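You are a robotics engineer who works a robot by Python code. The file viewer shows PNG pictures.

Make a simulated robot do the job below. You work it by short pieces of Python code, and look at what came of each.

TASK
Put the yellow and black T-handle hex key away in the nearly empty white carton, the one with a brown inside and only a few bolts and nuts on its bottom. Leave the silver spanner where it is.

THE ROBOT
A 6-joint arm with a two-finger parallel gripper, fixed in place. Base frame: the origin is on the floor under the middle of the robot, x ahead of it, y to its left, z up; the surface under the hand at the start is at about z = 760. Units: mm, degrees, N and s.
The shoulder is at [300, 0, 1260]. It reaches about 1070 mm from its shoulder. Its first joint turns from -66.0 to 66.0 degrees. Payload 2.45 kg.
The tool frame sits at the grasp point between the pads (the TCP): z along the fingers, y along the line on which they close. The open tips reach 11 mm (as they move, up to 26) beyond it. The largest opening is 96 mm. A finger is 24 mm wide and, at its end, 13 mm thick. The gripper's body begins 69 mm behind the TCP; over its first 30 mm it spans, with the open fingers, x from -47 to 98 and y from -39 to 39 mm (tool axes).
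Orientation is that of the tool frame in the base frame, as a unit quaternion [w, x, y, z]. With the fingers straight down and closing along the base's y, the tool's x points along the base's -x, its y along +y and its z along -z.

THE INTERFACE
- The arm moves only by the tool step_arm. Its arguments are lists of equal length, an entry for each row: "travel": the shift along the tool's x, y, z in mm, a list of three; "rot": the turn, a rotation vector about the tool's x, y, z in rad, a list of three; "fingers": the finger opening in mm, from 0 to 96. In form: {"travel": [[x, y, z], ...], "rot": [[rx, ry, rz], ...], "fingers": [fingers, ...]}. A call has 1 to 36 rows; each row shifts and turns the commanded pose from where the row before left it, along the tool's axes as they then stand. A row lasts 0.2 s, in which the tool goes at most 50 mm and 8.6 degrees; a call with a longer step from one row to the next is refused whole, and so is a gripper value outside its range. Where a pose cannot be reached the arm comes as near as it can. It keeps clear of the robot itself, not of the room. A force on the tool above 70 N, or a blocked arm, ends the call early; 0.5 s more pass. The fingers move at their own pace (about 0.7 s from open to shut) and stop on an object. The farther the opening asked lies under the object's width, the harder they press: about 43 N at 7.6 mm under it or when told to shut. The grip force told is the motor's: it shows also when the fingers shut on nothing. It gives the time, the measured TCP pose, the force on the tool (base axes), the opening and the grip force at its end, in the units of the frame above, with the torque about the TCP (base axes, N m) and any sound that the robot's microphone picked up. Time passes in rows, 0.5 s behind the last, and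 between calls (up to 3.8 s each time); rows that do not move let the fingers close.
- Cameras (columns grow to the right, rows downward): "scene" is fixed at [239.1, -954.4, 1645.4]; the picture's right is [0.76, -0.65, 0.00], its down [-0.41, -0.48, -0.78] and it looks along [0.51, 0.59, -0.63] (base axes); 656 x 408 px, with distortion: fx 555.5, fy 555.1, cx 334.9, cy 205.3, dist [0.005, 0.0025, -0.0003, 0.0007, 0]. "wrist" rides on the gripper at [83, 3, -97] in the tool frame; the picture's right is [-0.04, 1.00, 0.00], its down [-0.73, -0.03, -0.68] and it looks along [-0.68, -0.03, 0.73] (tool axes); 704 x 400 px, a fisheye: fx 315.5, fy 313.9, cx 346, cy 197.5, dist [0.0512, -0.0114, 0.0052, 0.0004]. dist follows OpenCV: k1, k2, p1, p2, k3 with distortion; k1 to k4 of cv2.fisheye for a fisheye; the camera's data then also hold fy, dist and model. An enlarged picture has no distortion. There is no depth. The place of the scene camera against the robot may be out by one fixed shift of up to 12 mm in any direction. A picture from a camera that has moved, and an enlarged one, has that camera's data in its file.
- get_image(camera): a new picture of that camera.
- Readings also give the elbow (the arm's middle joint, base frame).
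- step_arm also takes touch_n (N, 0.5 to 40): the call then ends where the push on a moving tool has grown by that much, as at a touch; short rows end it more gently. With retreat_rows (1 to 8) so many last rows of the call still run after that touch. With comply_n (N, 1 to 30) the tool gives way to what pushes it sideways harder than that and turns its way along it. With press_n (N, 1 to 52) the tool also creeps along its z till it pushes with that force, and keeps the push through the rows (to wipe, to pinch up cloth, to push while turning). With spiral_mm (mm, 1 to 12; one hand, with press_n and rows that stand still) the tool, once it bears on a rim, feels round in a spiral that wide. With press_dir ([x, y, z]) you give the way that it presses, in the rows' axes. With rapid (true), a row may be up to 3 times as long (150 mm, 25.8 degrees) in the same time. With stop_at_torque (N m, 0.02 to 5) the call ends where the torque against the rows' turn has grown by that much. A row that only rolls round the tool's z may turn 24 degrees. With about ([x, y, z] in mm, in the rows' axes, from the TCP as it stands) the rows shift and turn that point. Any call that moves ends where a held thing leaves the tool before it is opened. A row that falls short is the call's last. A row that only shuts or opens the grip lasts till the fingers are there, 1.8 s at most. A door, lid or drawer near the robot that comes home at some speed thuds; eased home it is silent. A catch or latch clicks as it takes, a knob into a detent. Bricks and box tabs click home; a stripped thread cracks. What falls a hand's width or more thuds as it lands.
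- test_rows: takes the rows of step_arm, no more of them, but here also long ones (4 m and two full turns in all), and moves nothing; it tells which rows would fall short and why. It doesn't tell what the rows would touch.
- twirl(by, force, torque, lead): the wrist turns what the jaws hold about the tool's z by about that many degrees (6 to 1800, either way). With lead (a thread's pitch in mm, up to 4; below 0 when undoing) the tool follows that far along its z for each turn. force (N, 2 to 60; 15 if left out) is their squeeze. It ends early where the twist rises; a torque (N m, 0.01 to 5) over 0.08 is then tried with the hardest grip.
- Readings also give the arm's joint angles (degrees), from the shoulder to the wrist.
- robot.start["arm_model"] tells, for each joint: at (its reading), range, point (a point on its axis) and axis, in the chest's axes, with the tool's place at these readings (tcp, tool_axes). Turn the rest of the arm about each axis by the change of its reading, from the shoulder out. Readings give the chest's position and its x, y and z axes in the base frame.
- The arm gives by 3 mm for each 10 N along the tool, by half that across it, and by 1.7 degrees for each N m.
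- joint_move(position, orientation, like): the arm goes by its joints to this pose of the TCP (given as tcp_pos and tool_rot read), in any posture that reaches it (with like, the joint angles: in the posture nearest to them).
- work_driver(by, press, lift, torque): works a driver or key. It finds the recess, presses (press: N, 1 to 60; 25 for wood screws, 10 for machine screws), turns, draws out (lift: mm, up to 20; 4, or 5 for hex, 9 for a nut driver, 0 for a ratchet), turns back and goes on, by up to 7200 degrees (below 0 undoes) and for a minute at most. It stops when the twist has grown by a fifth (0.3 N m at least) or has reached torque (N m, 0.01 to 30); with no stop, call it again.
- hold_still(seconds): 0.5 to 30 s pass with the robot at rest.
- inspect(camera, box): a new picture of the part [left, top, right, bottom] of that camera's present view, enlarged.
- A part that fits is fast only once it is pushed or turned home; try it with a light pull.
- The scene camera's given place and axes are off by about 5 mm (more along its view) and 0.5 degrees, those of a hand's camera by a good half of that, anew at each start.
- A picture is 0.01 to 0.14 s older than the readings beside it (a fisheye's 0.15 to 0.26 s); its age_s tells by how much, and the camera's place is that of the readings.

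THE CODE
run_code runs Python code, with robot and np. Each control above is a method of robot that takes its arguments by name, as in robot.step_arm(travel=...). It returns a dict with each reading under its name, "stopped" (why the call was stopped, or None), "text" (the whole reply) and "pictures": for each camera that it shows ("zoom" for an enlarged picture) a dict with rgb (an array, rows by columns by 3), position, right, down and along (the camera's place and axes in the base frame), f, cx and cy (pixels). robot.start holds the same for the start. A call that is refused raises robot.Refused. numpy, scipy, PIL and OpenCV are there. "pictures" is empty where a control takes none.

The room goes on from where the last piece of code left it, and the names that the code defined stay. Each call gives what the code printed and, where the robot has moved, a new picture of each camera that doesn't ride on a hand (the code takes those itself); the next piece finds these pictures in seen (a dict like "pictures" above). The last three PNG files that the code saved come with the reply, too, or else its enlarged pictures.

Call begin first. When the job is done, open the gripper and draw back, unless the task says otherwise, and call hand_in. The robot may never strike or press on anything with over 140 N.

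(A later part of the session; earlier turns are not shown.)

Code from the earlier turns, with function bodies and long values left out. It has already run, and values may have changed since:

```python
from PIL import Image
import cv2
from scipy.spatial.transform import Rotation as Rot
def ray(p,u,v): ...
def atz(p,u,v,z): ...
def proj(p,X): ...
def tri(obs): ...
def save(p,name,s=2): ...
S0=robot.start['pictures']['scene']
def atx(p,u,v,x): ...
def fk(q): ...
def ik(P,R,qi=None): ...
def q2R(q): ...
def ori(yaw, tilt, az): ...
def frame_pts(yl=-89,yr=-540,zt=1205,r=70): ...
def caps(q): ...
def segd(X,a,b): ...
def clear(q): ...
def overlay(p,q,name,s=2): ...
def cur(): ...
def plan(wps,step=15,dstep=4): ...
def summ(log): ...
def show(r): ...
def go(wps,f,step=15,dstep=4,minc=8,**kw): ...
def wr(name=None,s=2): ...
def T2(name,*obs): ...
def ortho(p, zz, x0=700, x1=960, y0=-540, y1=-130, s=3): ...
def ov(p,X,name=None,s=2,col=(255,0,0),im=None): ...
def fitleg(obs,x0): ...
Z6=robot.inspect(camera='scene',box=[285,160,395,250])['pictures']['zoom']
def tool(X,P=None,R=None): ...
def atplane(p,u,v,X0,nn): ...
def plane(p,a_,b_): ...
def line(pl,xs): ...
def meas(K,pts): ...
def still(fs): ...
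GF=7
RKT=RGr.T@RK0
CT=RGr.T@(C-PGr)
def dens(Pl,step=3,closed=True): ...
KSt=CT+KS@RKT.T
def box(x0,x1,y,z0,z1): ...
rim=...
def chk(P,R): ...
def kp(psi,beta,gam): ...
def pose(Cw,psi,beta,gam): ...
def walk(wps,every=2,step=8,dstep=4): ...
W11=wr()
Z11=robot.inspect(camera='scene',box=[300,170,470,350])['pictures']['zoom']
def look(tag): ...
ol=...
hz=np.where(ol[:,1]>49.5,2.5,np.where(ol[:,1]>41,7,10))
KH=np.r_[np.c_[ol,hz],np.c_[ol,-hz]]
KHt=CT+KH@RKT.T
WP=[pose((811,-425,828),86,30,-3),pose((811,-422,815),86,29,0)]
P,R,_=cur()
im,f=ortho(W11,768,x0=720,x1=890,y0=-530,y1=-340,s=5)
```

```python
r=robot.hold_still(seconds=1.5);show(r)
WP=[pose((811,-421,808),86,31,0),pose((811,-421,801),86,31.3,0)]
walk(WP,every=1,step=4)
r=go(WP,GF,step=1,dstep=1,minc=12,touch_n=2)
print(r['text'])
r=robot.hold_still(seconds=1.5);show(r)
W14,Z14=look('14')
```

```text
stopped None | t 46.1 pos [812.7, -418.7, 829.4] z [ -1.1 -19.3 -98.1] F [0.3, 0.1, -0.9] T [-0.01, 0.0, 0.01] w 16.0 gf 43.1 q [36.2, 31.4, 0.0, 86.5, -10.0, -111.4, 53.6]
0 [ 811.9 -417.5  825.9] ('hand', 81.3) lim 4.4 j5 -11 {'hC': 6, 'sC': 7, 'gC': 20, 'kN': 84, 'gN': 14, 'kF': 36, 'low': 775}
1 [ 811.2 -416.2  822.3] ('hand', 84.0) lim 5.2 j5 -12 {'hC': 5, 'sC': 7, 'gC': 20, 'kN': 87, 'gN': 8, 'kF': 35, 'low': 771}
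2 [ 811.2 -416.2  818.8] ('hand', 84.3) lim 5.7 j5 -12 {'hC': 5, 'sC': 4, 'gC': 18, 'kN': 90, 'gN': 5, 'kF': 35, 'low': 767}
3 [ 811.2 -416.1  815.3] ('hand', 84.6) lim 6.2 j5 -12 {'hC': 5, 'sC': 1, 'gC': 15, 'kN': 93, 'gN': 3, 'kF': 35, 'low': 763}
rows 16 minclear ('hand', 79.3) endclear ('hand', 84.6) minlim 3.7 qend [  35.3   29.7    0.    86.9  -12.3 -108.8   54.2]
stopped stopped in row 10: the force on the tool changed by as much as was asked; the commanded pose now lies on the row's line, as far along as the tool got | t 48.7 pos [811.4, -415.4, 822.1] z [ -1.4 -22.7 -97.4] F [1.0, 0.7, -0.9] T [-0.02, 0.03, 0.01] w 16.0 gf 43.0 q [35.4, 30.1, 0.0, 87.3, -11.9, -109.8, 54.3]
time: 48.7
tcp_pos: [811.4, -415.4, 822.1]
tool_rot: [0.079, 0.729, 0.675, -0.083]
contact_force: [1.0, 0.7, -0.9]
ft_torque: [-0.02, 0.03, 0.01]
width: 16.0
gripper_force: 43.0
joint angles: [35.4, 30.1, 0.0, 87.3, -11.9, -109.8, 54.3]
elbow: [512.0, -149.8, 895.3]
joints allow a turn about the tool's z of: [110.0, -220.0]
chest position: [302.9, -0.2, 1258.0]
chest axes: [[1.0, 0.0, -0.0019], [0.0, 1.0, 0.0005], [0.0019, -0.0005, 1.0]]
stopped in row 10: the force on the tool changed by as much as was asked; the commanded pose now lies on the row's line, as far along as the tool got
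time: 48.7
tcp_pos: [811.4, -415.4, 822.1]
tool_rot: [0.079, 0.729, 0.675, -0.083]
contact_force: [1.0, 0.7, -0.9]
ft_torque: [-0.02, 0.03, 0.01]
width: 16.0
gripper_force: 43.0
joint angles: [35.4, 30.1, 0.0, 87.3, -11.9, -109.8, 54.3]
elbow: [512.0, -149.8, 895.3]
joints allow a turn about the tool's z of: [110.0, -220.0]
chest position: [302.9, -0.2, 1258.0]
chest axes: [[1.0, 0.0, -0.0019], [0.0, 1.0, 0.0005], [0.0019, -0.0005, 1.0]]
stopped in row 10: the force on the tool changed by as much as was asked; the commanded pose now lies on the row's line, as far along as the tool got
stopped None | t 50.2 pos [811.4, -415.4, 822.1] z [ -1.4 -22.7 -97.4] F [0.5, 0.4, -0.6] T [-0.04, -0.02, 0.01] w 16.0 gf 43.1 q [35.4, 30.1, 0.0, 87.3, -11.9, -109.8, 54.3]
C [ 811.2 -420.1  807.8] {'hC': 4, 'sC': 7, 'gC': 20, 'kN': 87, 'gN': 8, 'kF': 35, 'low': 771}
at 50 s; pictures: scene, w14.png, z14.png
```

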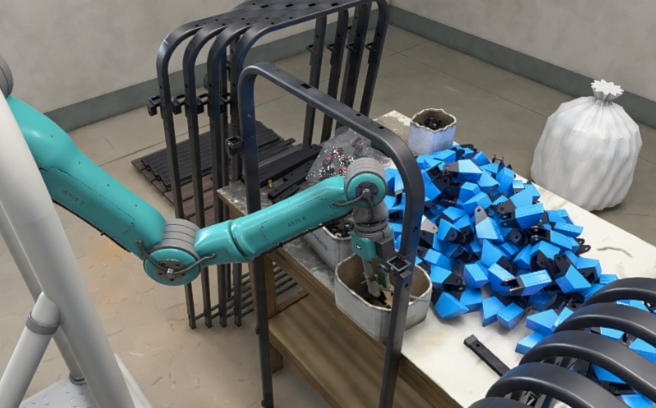

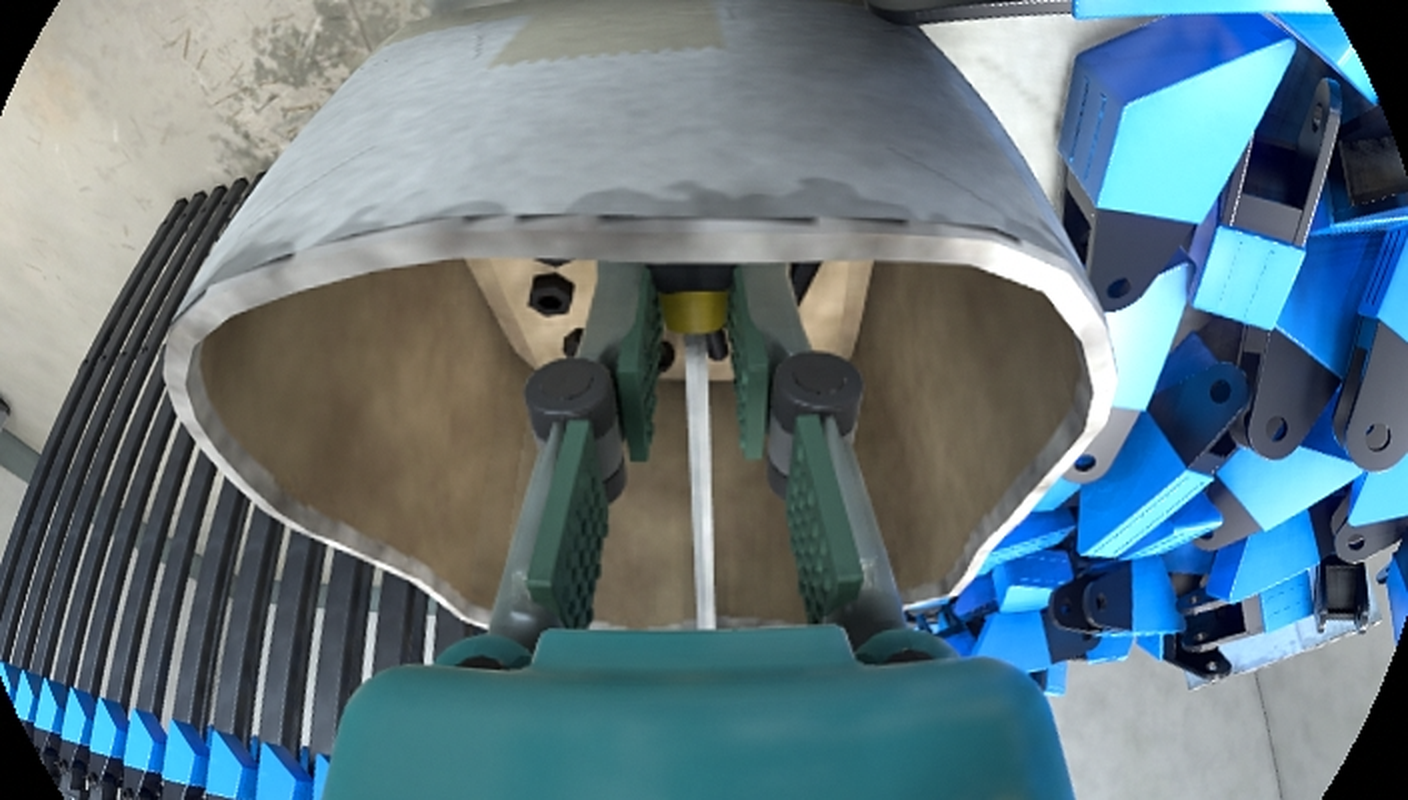

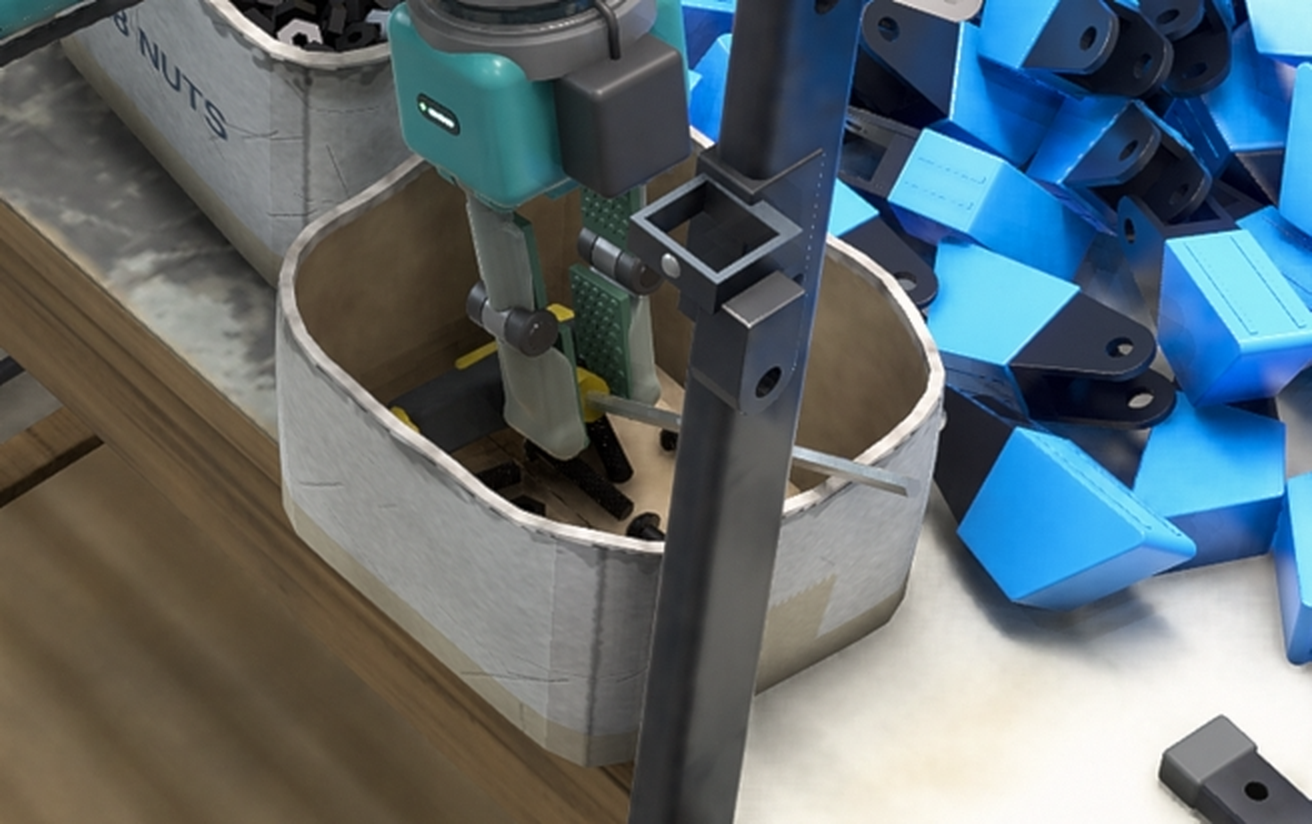

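```python
WP=[pose((811,-420.8,803.5),86,30.3,0)]
r=go(WP,GF,step=0.7,dstep=1,minc=12,touch_n=3)
r=robot.hold_still(seconds=1.5);show(r)
W15,Z15=look('15')
```

```text
rows 7 minclear ('hand', 83.0) endclear ('hand', 83.0) minlim 5.1 qend [  35.6   30.1    0.    86.7  -11.4 -109.6   54.2]
stopped stopped in row 4: the force on the tool changed by as much as was asked; the commanded pose now lies on the row's line, as far along as the tool got | t 51.5 pos [811.3, -415.2, 821.8] z [ -1.4 -22.7 -97.4] F [0.1, 0.1, -0.3] T [0.01, 0.01, 0.02] w 16.0 gf 42.8 q [35.4, 30.0, 0.0, 87.3, -11.9, -109.8, 54.3]
time: 51.5
tcp_pos: [811.3, -415.2, 821.8]
tool_rot: [0.079, 0.729, 0.675, -0.083]
contact_force: [0.1, 0.1, -0.3]
ft_torque: [0.01, 0.01, 0.02]
width: 16.0
gripper_force: 42.8
joint angles: [35.4, 30.0, 0.0, 87.3, -11.9, -109.8, 54.3]
elbow: [512.0, -149.8, 895.3]
joints allow a turn about the tool's z of: [110.0, -220.0]
chest position: [302.9, -0.2, 1258.0]
chest axes: [[1.0, 0.0, -0.0019], [0.0, 1.0, 0.0005], [0.0019, -0.0005, 1.0]]
stopped in row 4: the force on the tool changed by as much as was asked; the commanded pose now lies on the row's line, as far along as the tool got
stopped None | t 53.0 pos [811.3, -415.2, 821.9] z [ -1.4 -22.7 -97.4] F [0.8, -0.3, -0.9] T [-0.03, -0.03, -0.02] w 16.0 gf 43.1 q [35.4, 30.0, 0.0, 87.3, -11.9, -109.8, 54.3]
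C [ 811.1 -419.9  807.6] {'hC': 4, 'sC': 7, 'gC': 20, 'kN': 87, 'gN': 8, 'kF': 34, 'low': 770}
at 53 s; pictures: scene, w15.png, z15.png
```

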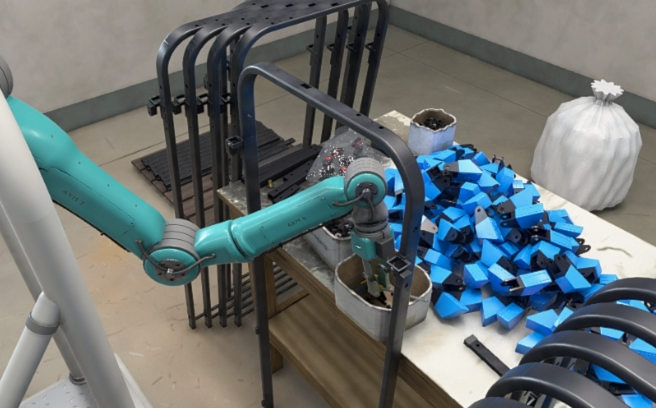

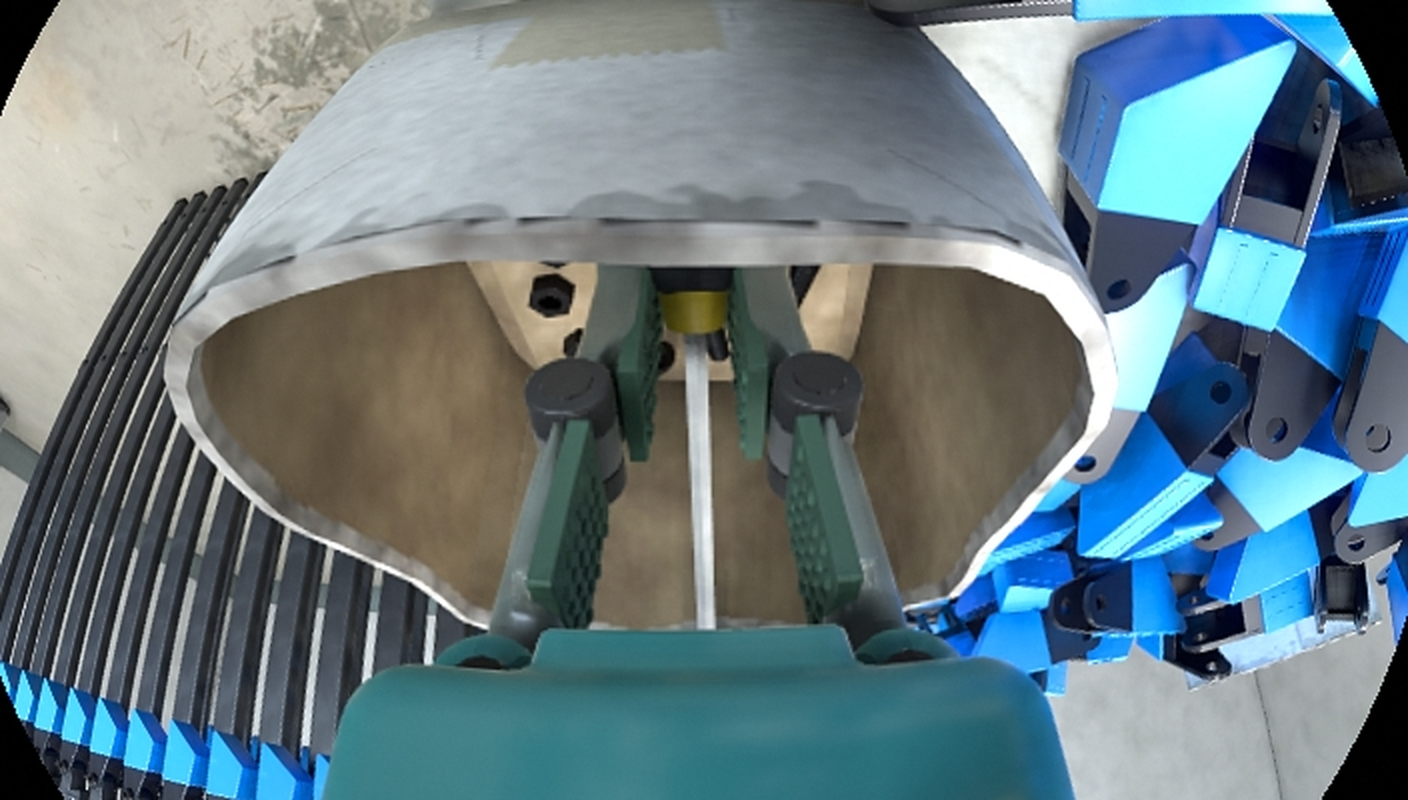

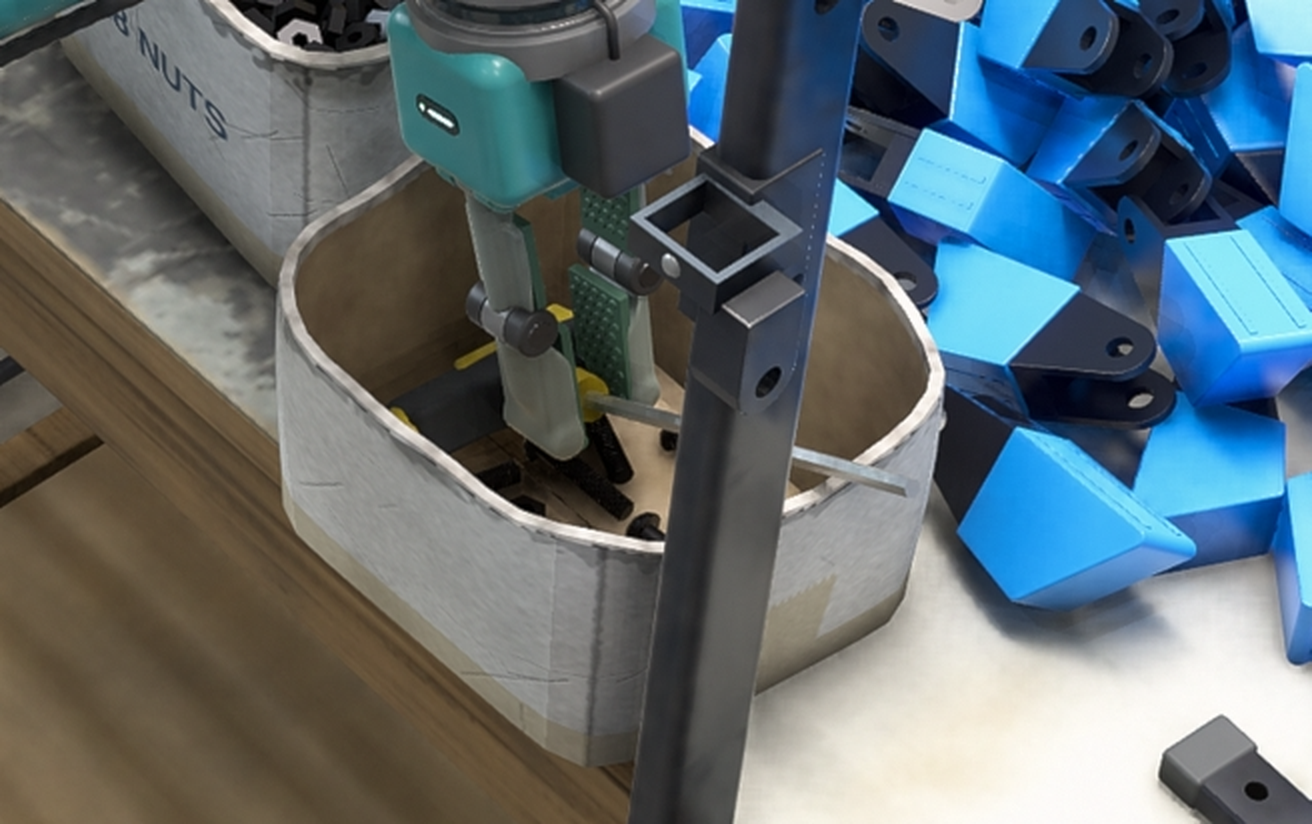

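```python
P,R,_=cur()
piv=P+R@(CT+RKT@[52,0,-10]);lat=R@RKT[:,1]
dR=Rot.from_rotvec(-lat*np.radians(2.2)).as_matrix()
Pn=piv+dR@(P-piv)+[0,0,0.3];Rn=dR@R
print({k:round(float(v),1) for k,v in chk(Pn,Rn).items()})
r=go([(Pn,Rn)],GF,step=0.7,dstep=0.4,minc=12,touch_n=3)
still([14,14,14,18,18,18,22,22,22,28,28,34,34,34])
W16,Z16=look('16')
```

```text
{'hC': 4.6, 'sC': 0.6, 'gC': 20.4, 'kN': 86.3, 'gN': 11.0, 'kF': 34.7, 'low': 770.8}
rows 6 minclear ('hand', 79.5) endclear ('hand', 79.5) minlim 4.4 qend [  36.2   30.7    0.    86.2   -9.8 -110.6   54.2]
stopped None | t 54.5 pos [810.4, -416.9, 821.5] z [ -1.3 -19.7 -98. ] F [-0.9, 0.6, -0.1] T [-0.09, -0.03, -0.01] w 16.0 gf 42.9 q [36.2, 30.7, 0.0, 86.4, -10.2, -110.5, 54.3]
stopped None | t 58.9 pos [810.3, -418.1, 821.9] z [ -1.5 -19.  -98.2] F [-0.6, 0.5, 0.1] T [0.01, 0.0, -0.01] w 34.6 gf 0.1 q [36.3, 30.9, 0.0, 86.1, -9.8, -110.6, 54.3]
C [ 810.1 -422.3  807.4] {'hC': 6, 'sC': 1, 'gC': 21, 'kN': 86, 'gN': 12, 'kF': 33, 'low': 772}
at 59 s; pictures: scene, w16.png, z16.png
```

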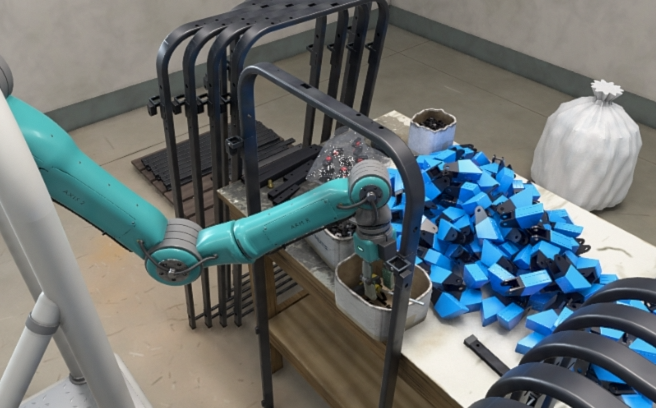

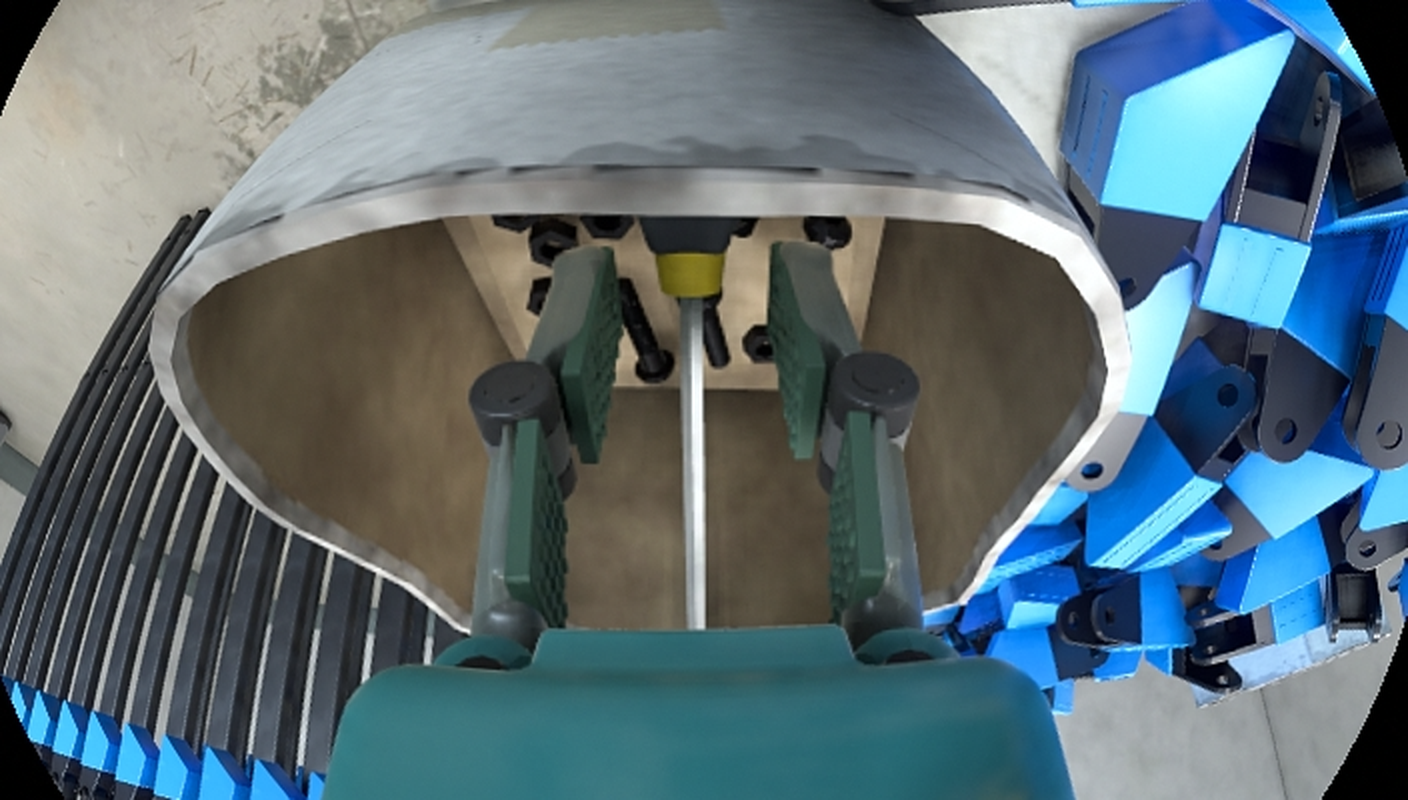

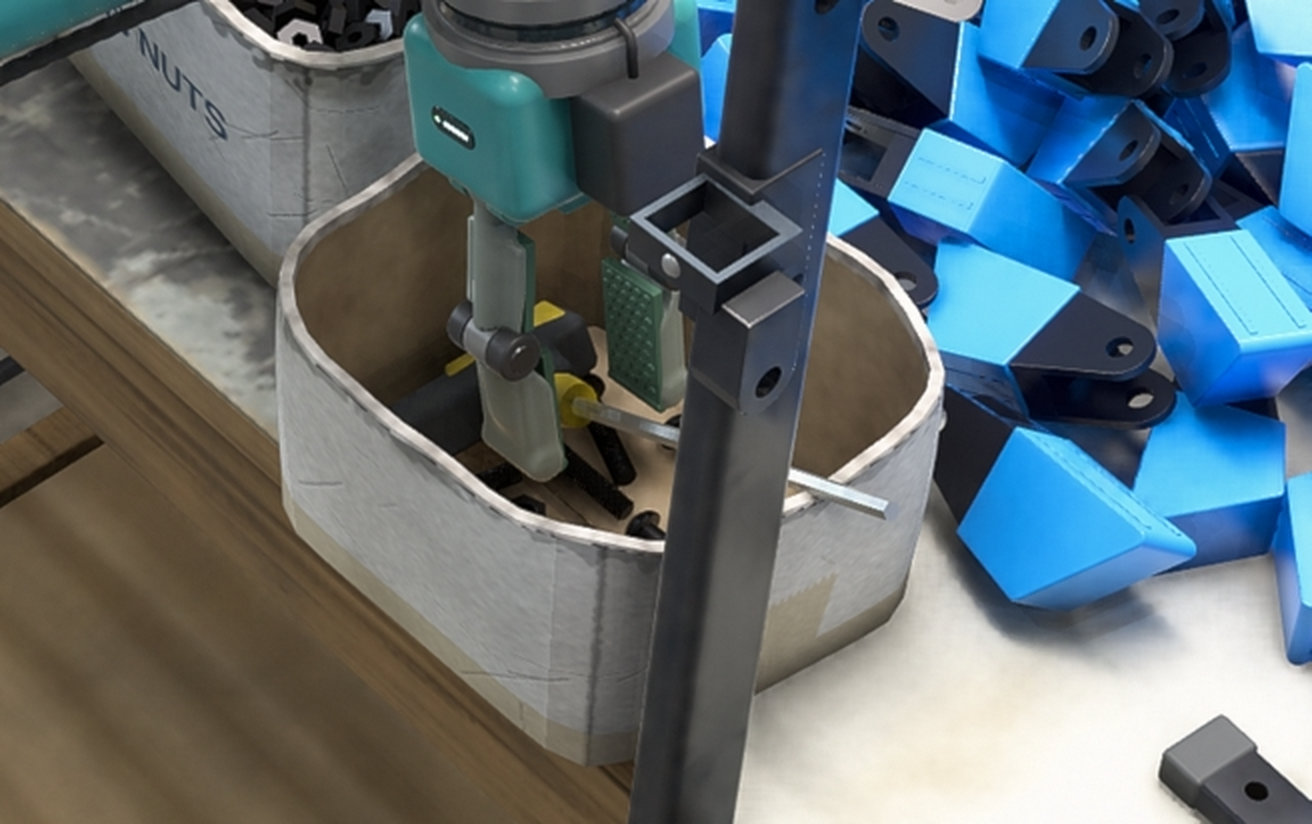

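```python
WP=[pose((811,-421,835),86,30,-3),pose((816,-425,864),86,27,-9),pose((835,-425,886),86,21,-13),pose((880,-425,897),86,17,-14)]
walk(WP,every=3)
r=go(WP,34,step=5,dstep=2,minc=12,touch_n=5)
W17,Z17=look('17')
```

```text
0 [ 810.3 -417.7  828.8] ('hand', 78.7) lim 4.0 j5 -10 {'hC': 6, 'sC': 8, 'gC': 22, 'kN': 80, 'gN': 18, 'kF': 34, 'low': 779}
3 [ 810.4 -416.4  849.4] ('wrist', 65.9) lim 3.3 j5 -9 {'hC': 6, 'sC': 28, 'gC': 25, 'kN': 64, 'gN': 37, 'kF': 34, 'low': 799}
6 [ 813.  -420.   871.2] ('wrist', 44.1) lim 2.5 j5 -4 {'hC': 7, 'sC': 42, 'gC': 31, 'kN': 52, 'gN': 63, 'kF': 37, 'low': 820}
9 [ 822.8 -421.9  889.5] ('wrist', 27.2) lim 1.4 j5 1 {'hC': 5, 'sC': 51, 'gC': 24, 'kN': 48, 'gN': 86, 'kF': 47, 'low': 838}
12 [ 839.1 -422.9  902.4] ('wrist', 16.7) lim 1.0 j5 6 {'hC': 8, 'sC': 43, 'gC': 27, 'kN': 51, 'gN': 91, 'kF': 64, 'low': 852}
15 [ 861.5 -423.4  907.9] ('wrist', 17.4) lim 1.9 j5 8 {'hC': 11, 'sC': 36, 'gC': 28, 'kN': 55, 'gN': 91, 'kF': 86, 'low': 859}
17 [ 876.4 -423.7  911.6] ('wrist', 20.8) lim 2.6 j5 9 {'hC': 12, 'sC': 39, 'gC': 28, 'kN': 56, 'gN': 91, 'kF': 101, 'low': 864}
rows 28 minclear ('wrist', 16.3) endclear ('wrist', 20.8) minlim 0.8 qend [  39.    40.5    0.    82.6    9.3 -112.4   55.5]
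stopped None | t 65.0 pos [876.5, -422.4, 911.8] z [ 23.7  -0.2 -97.1] F [0.3, -1.1, -0.3] T [0.02, -0.01, -0.01] w 34.6 gf 0.2 q [38.9, 40.2, 0.0, 83.1, 9.2, -112.1, 55.4]
C [ 880.2 -423.8  897.2] {'hC': 12, 'sC': 39, 'gC': 28, 'kN': 55, 'gN': 90, 'kF': 101, 'low': 863}
at 65 s; pictures: scene, w17.png, z17.png
```

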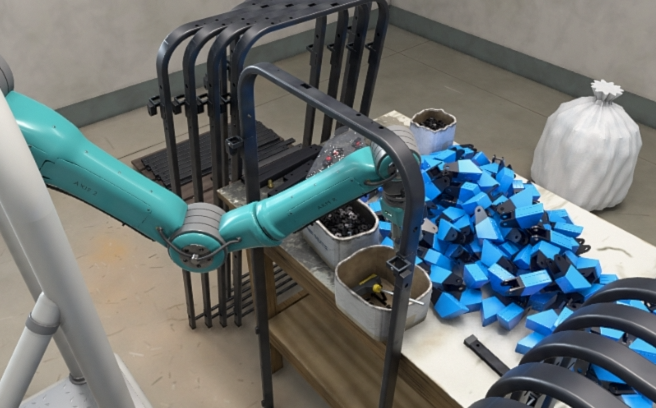

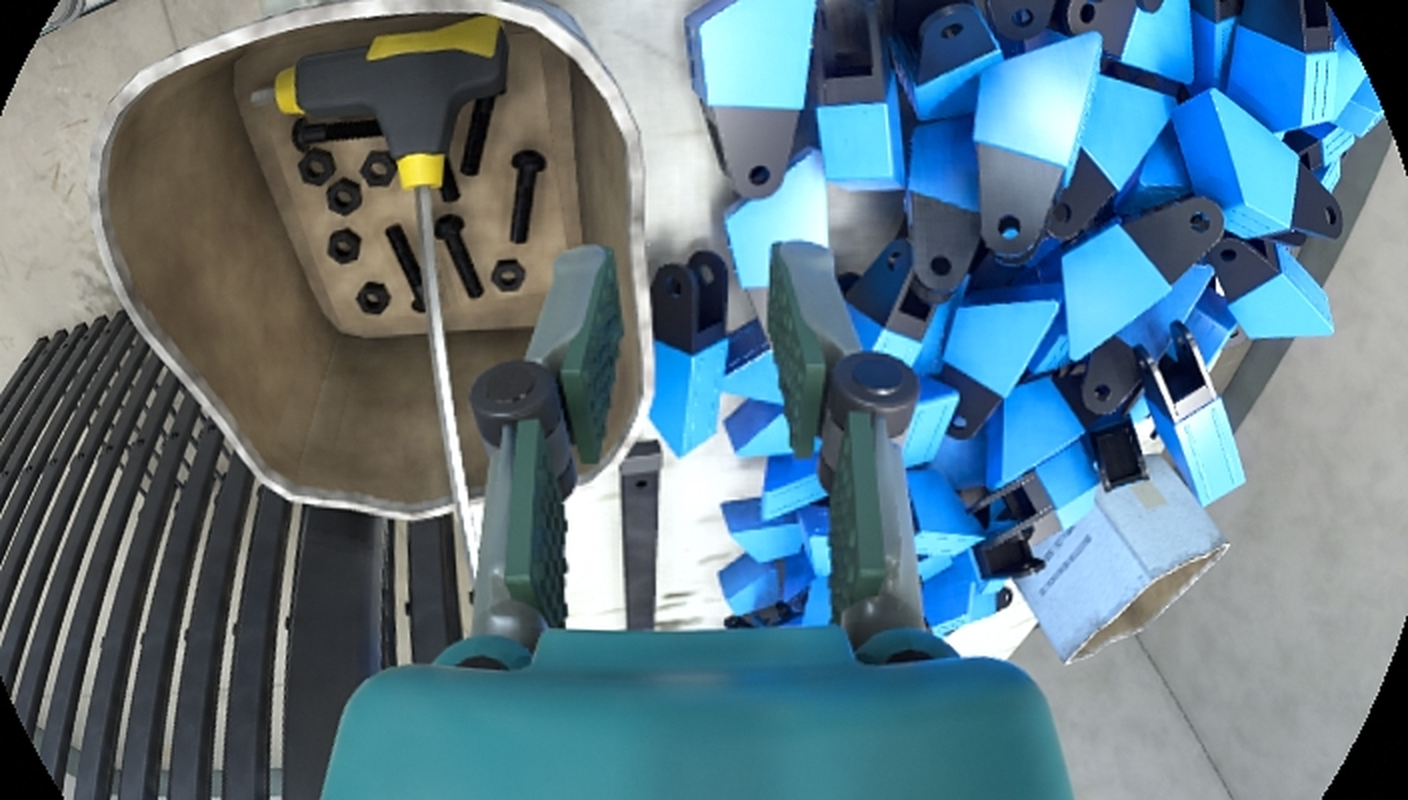

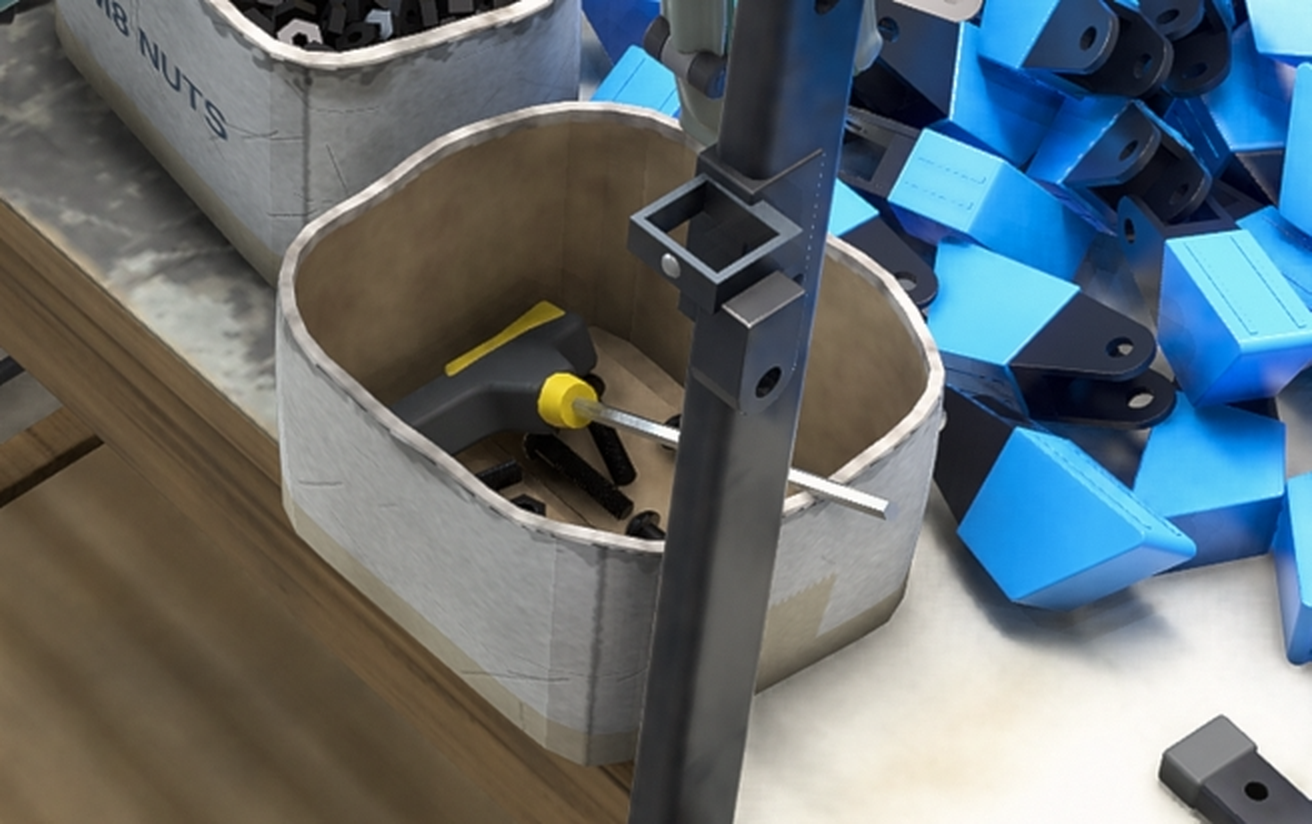

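```python
r=go([((925,-385,930),ori(-94,15,-15)),((975,-320,965),ori(-94,20,-25))],34,step=8,minc=15)
still([96]*5)
r=robot.hold_still(seconds=3);show(r)
Ze=robot.inspect(camera='scene',box=[285,160,395,250])['pictures']['zoom']
Zf=robot.inspect(camera='scene',box=[270,150,450,350])['pictures']['zoom'];save(Zf,'zf.png')
Image.fromarray(np.hstack([Z6['rgb'],Ze['rgb']])).save('cmp.png')
Se=robot.get_image(camera='scene')['pictures']['scene']
d=np.abs(cv2.GaussianBlur(Se['rgb'],(3,3),0).astype(int)-cv2.GaussianBlur(S0['rgb'],(3,3),0)).max(2)
Image.fromarray(np.clip(d*3,0,255).astype('uint8')).resize((1312,816)).save('d.png')
```

```text
rows 20 minclear ('wrist', 22.0) endclear ('fore0', 41.2) minlim 3.1 qend [  25.4   43.1    0.    85.1    0.2 -108.2   68.7]
stopped None | t 69.4 pos [973.2, -320.3, 963.9] z [ 30.9 -13.7 -94.1] F [-0.4, -0.3, -0.5] T [-0.02, -0.04, 0.01] w 34.6 gf 0.1 q [25.6, 43.0, 0.0, 85.3, 0.7, -108.4, 68.5]
stopped None | t 71.4 pos [974.2, -319.1, 963.6] z [ 31.  -14.1 -94. ] F [0.1, -0.6, -0.4] T [0.04, 0.03, -0.02] w 95.5 gf 0.1 q [25.5, 42.9, 0.0, 85.4, 0.4, -108.3, 68.5]
stopped None | t 74.4 pos [974.3, -319.1, 963.6] z [ 31.  -14.1 -94. ] F [-0.5, 0.1, -0.1] T [0.0, 0.0, 0.04] w 95.5 gf 0.1 q [25.5, 42.9, 0.0, 85.4, 0.4, -108.3, 68.5]
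at 74 s; pictures: scene, zf.png, cmp.png, d.png
```

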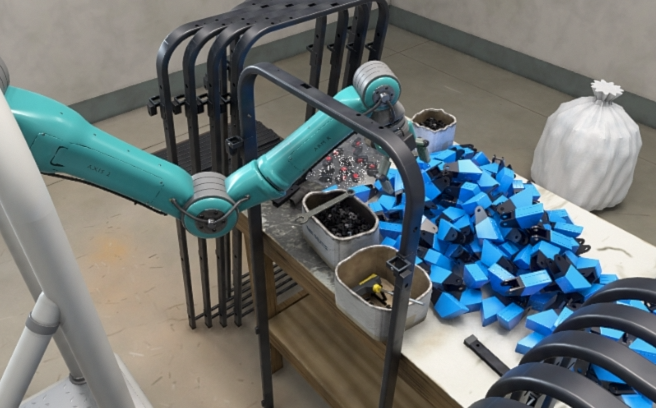

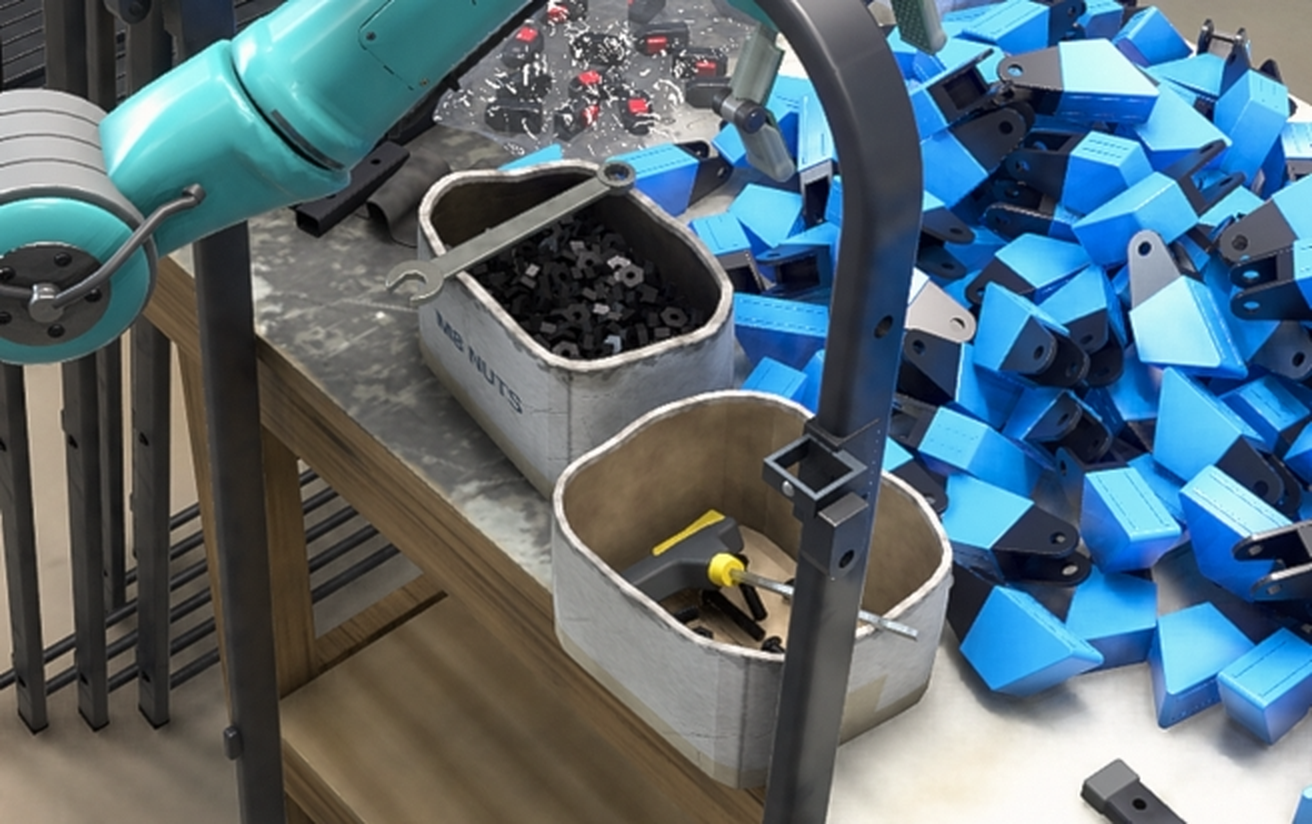

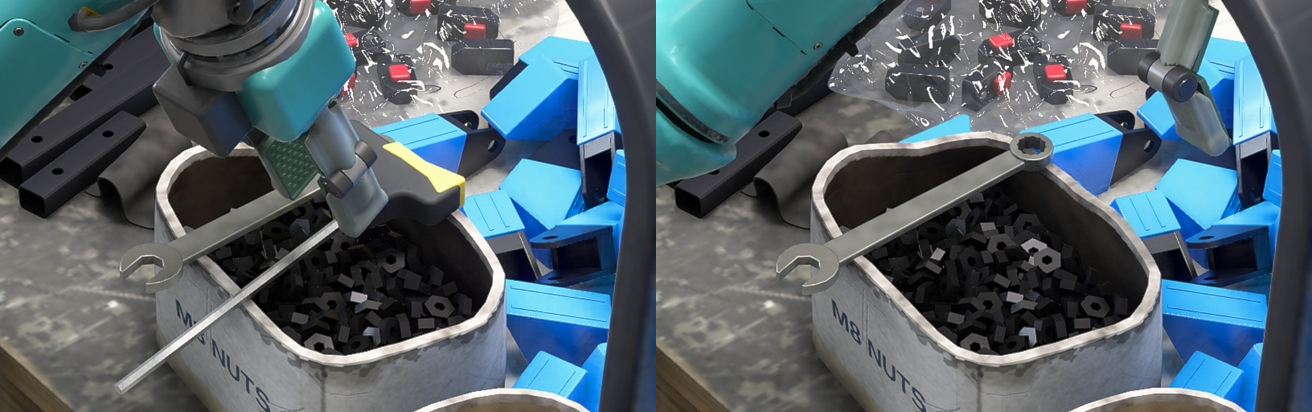

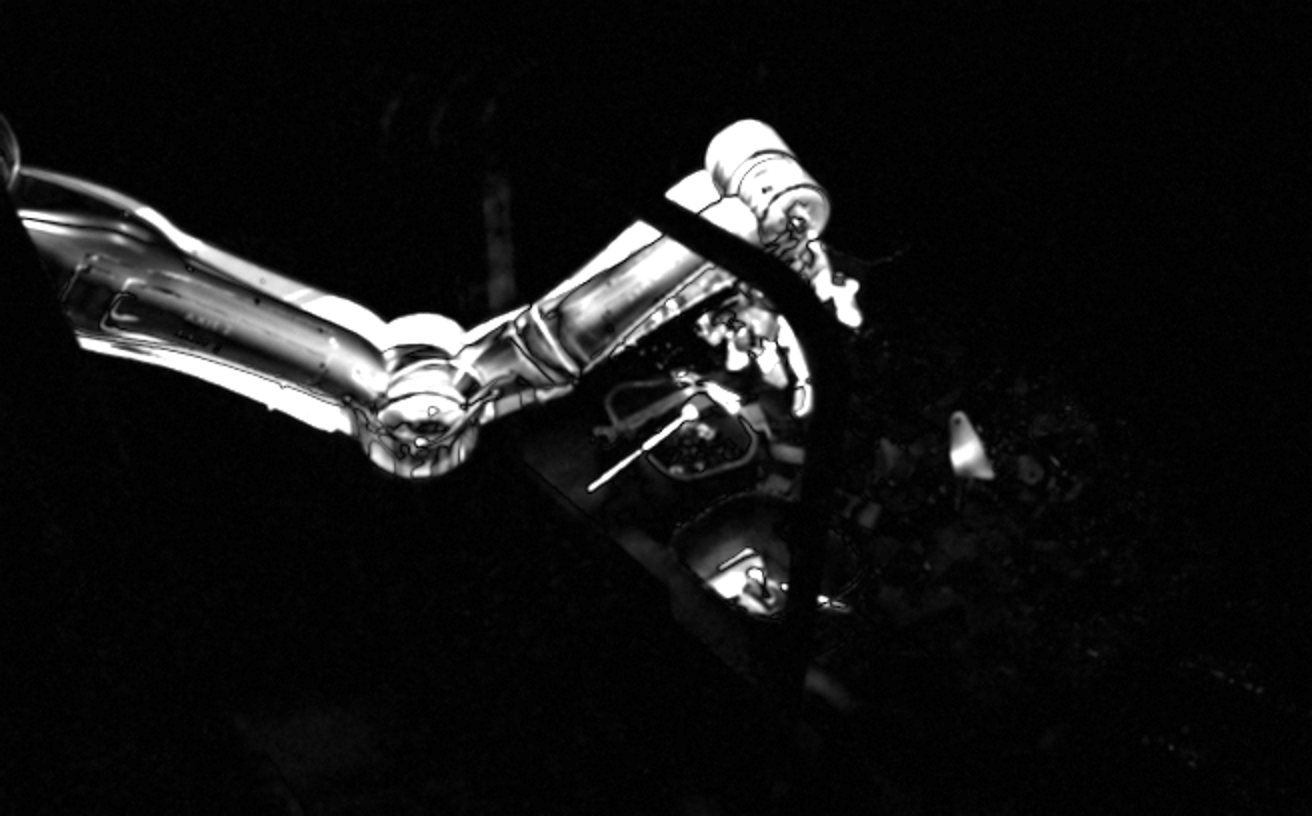

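Request:
hand_in()

```text
Handed in.
```

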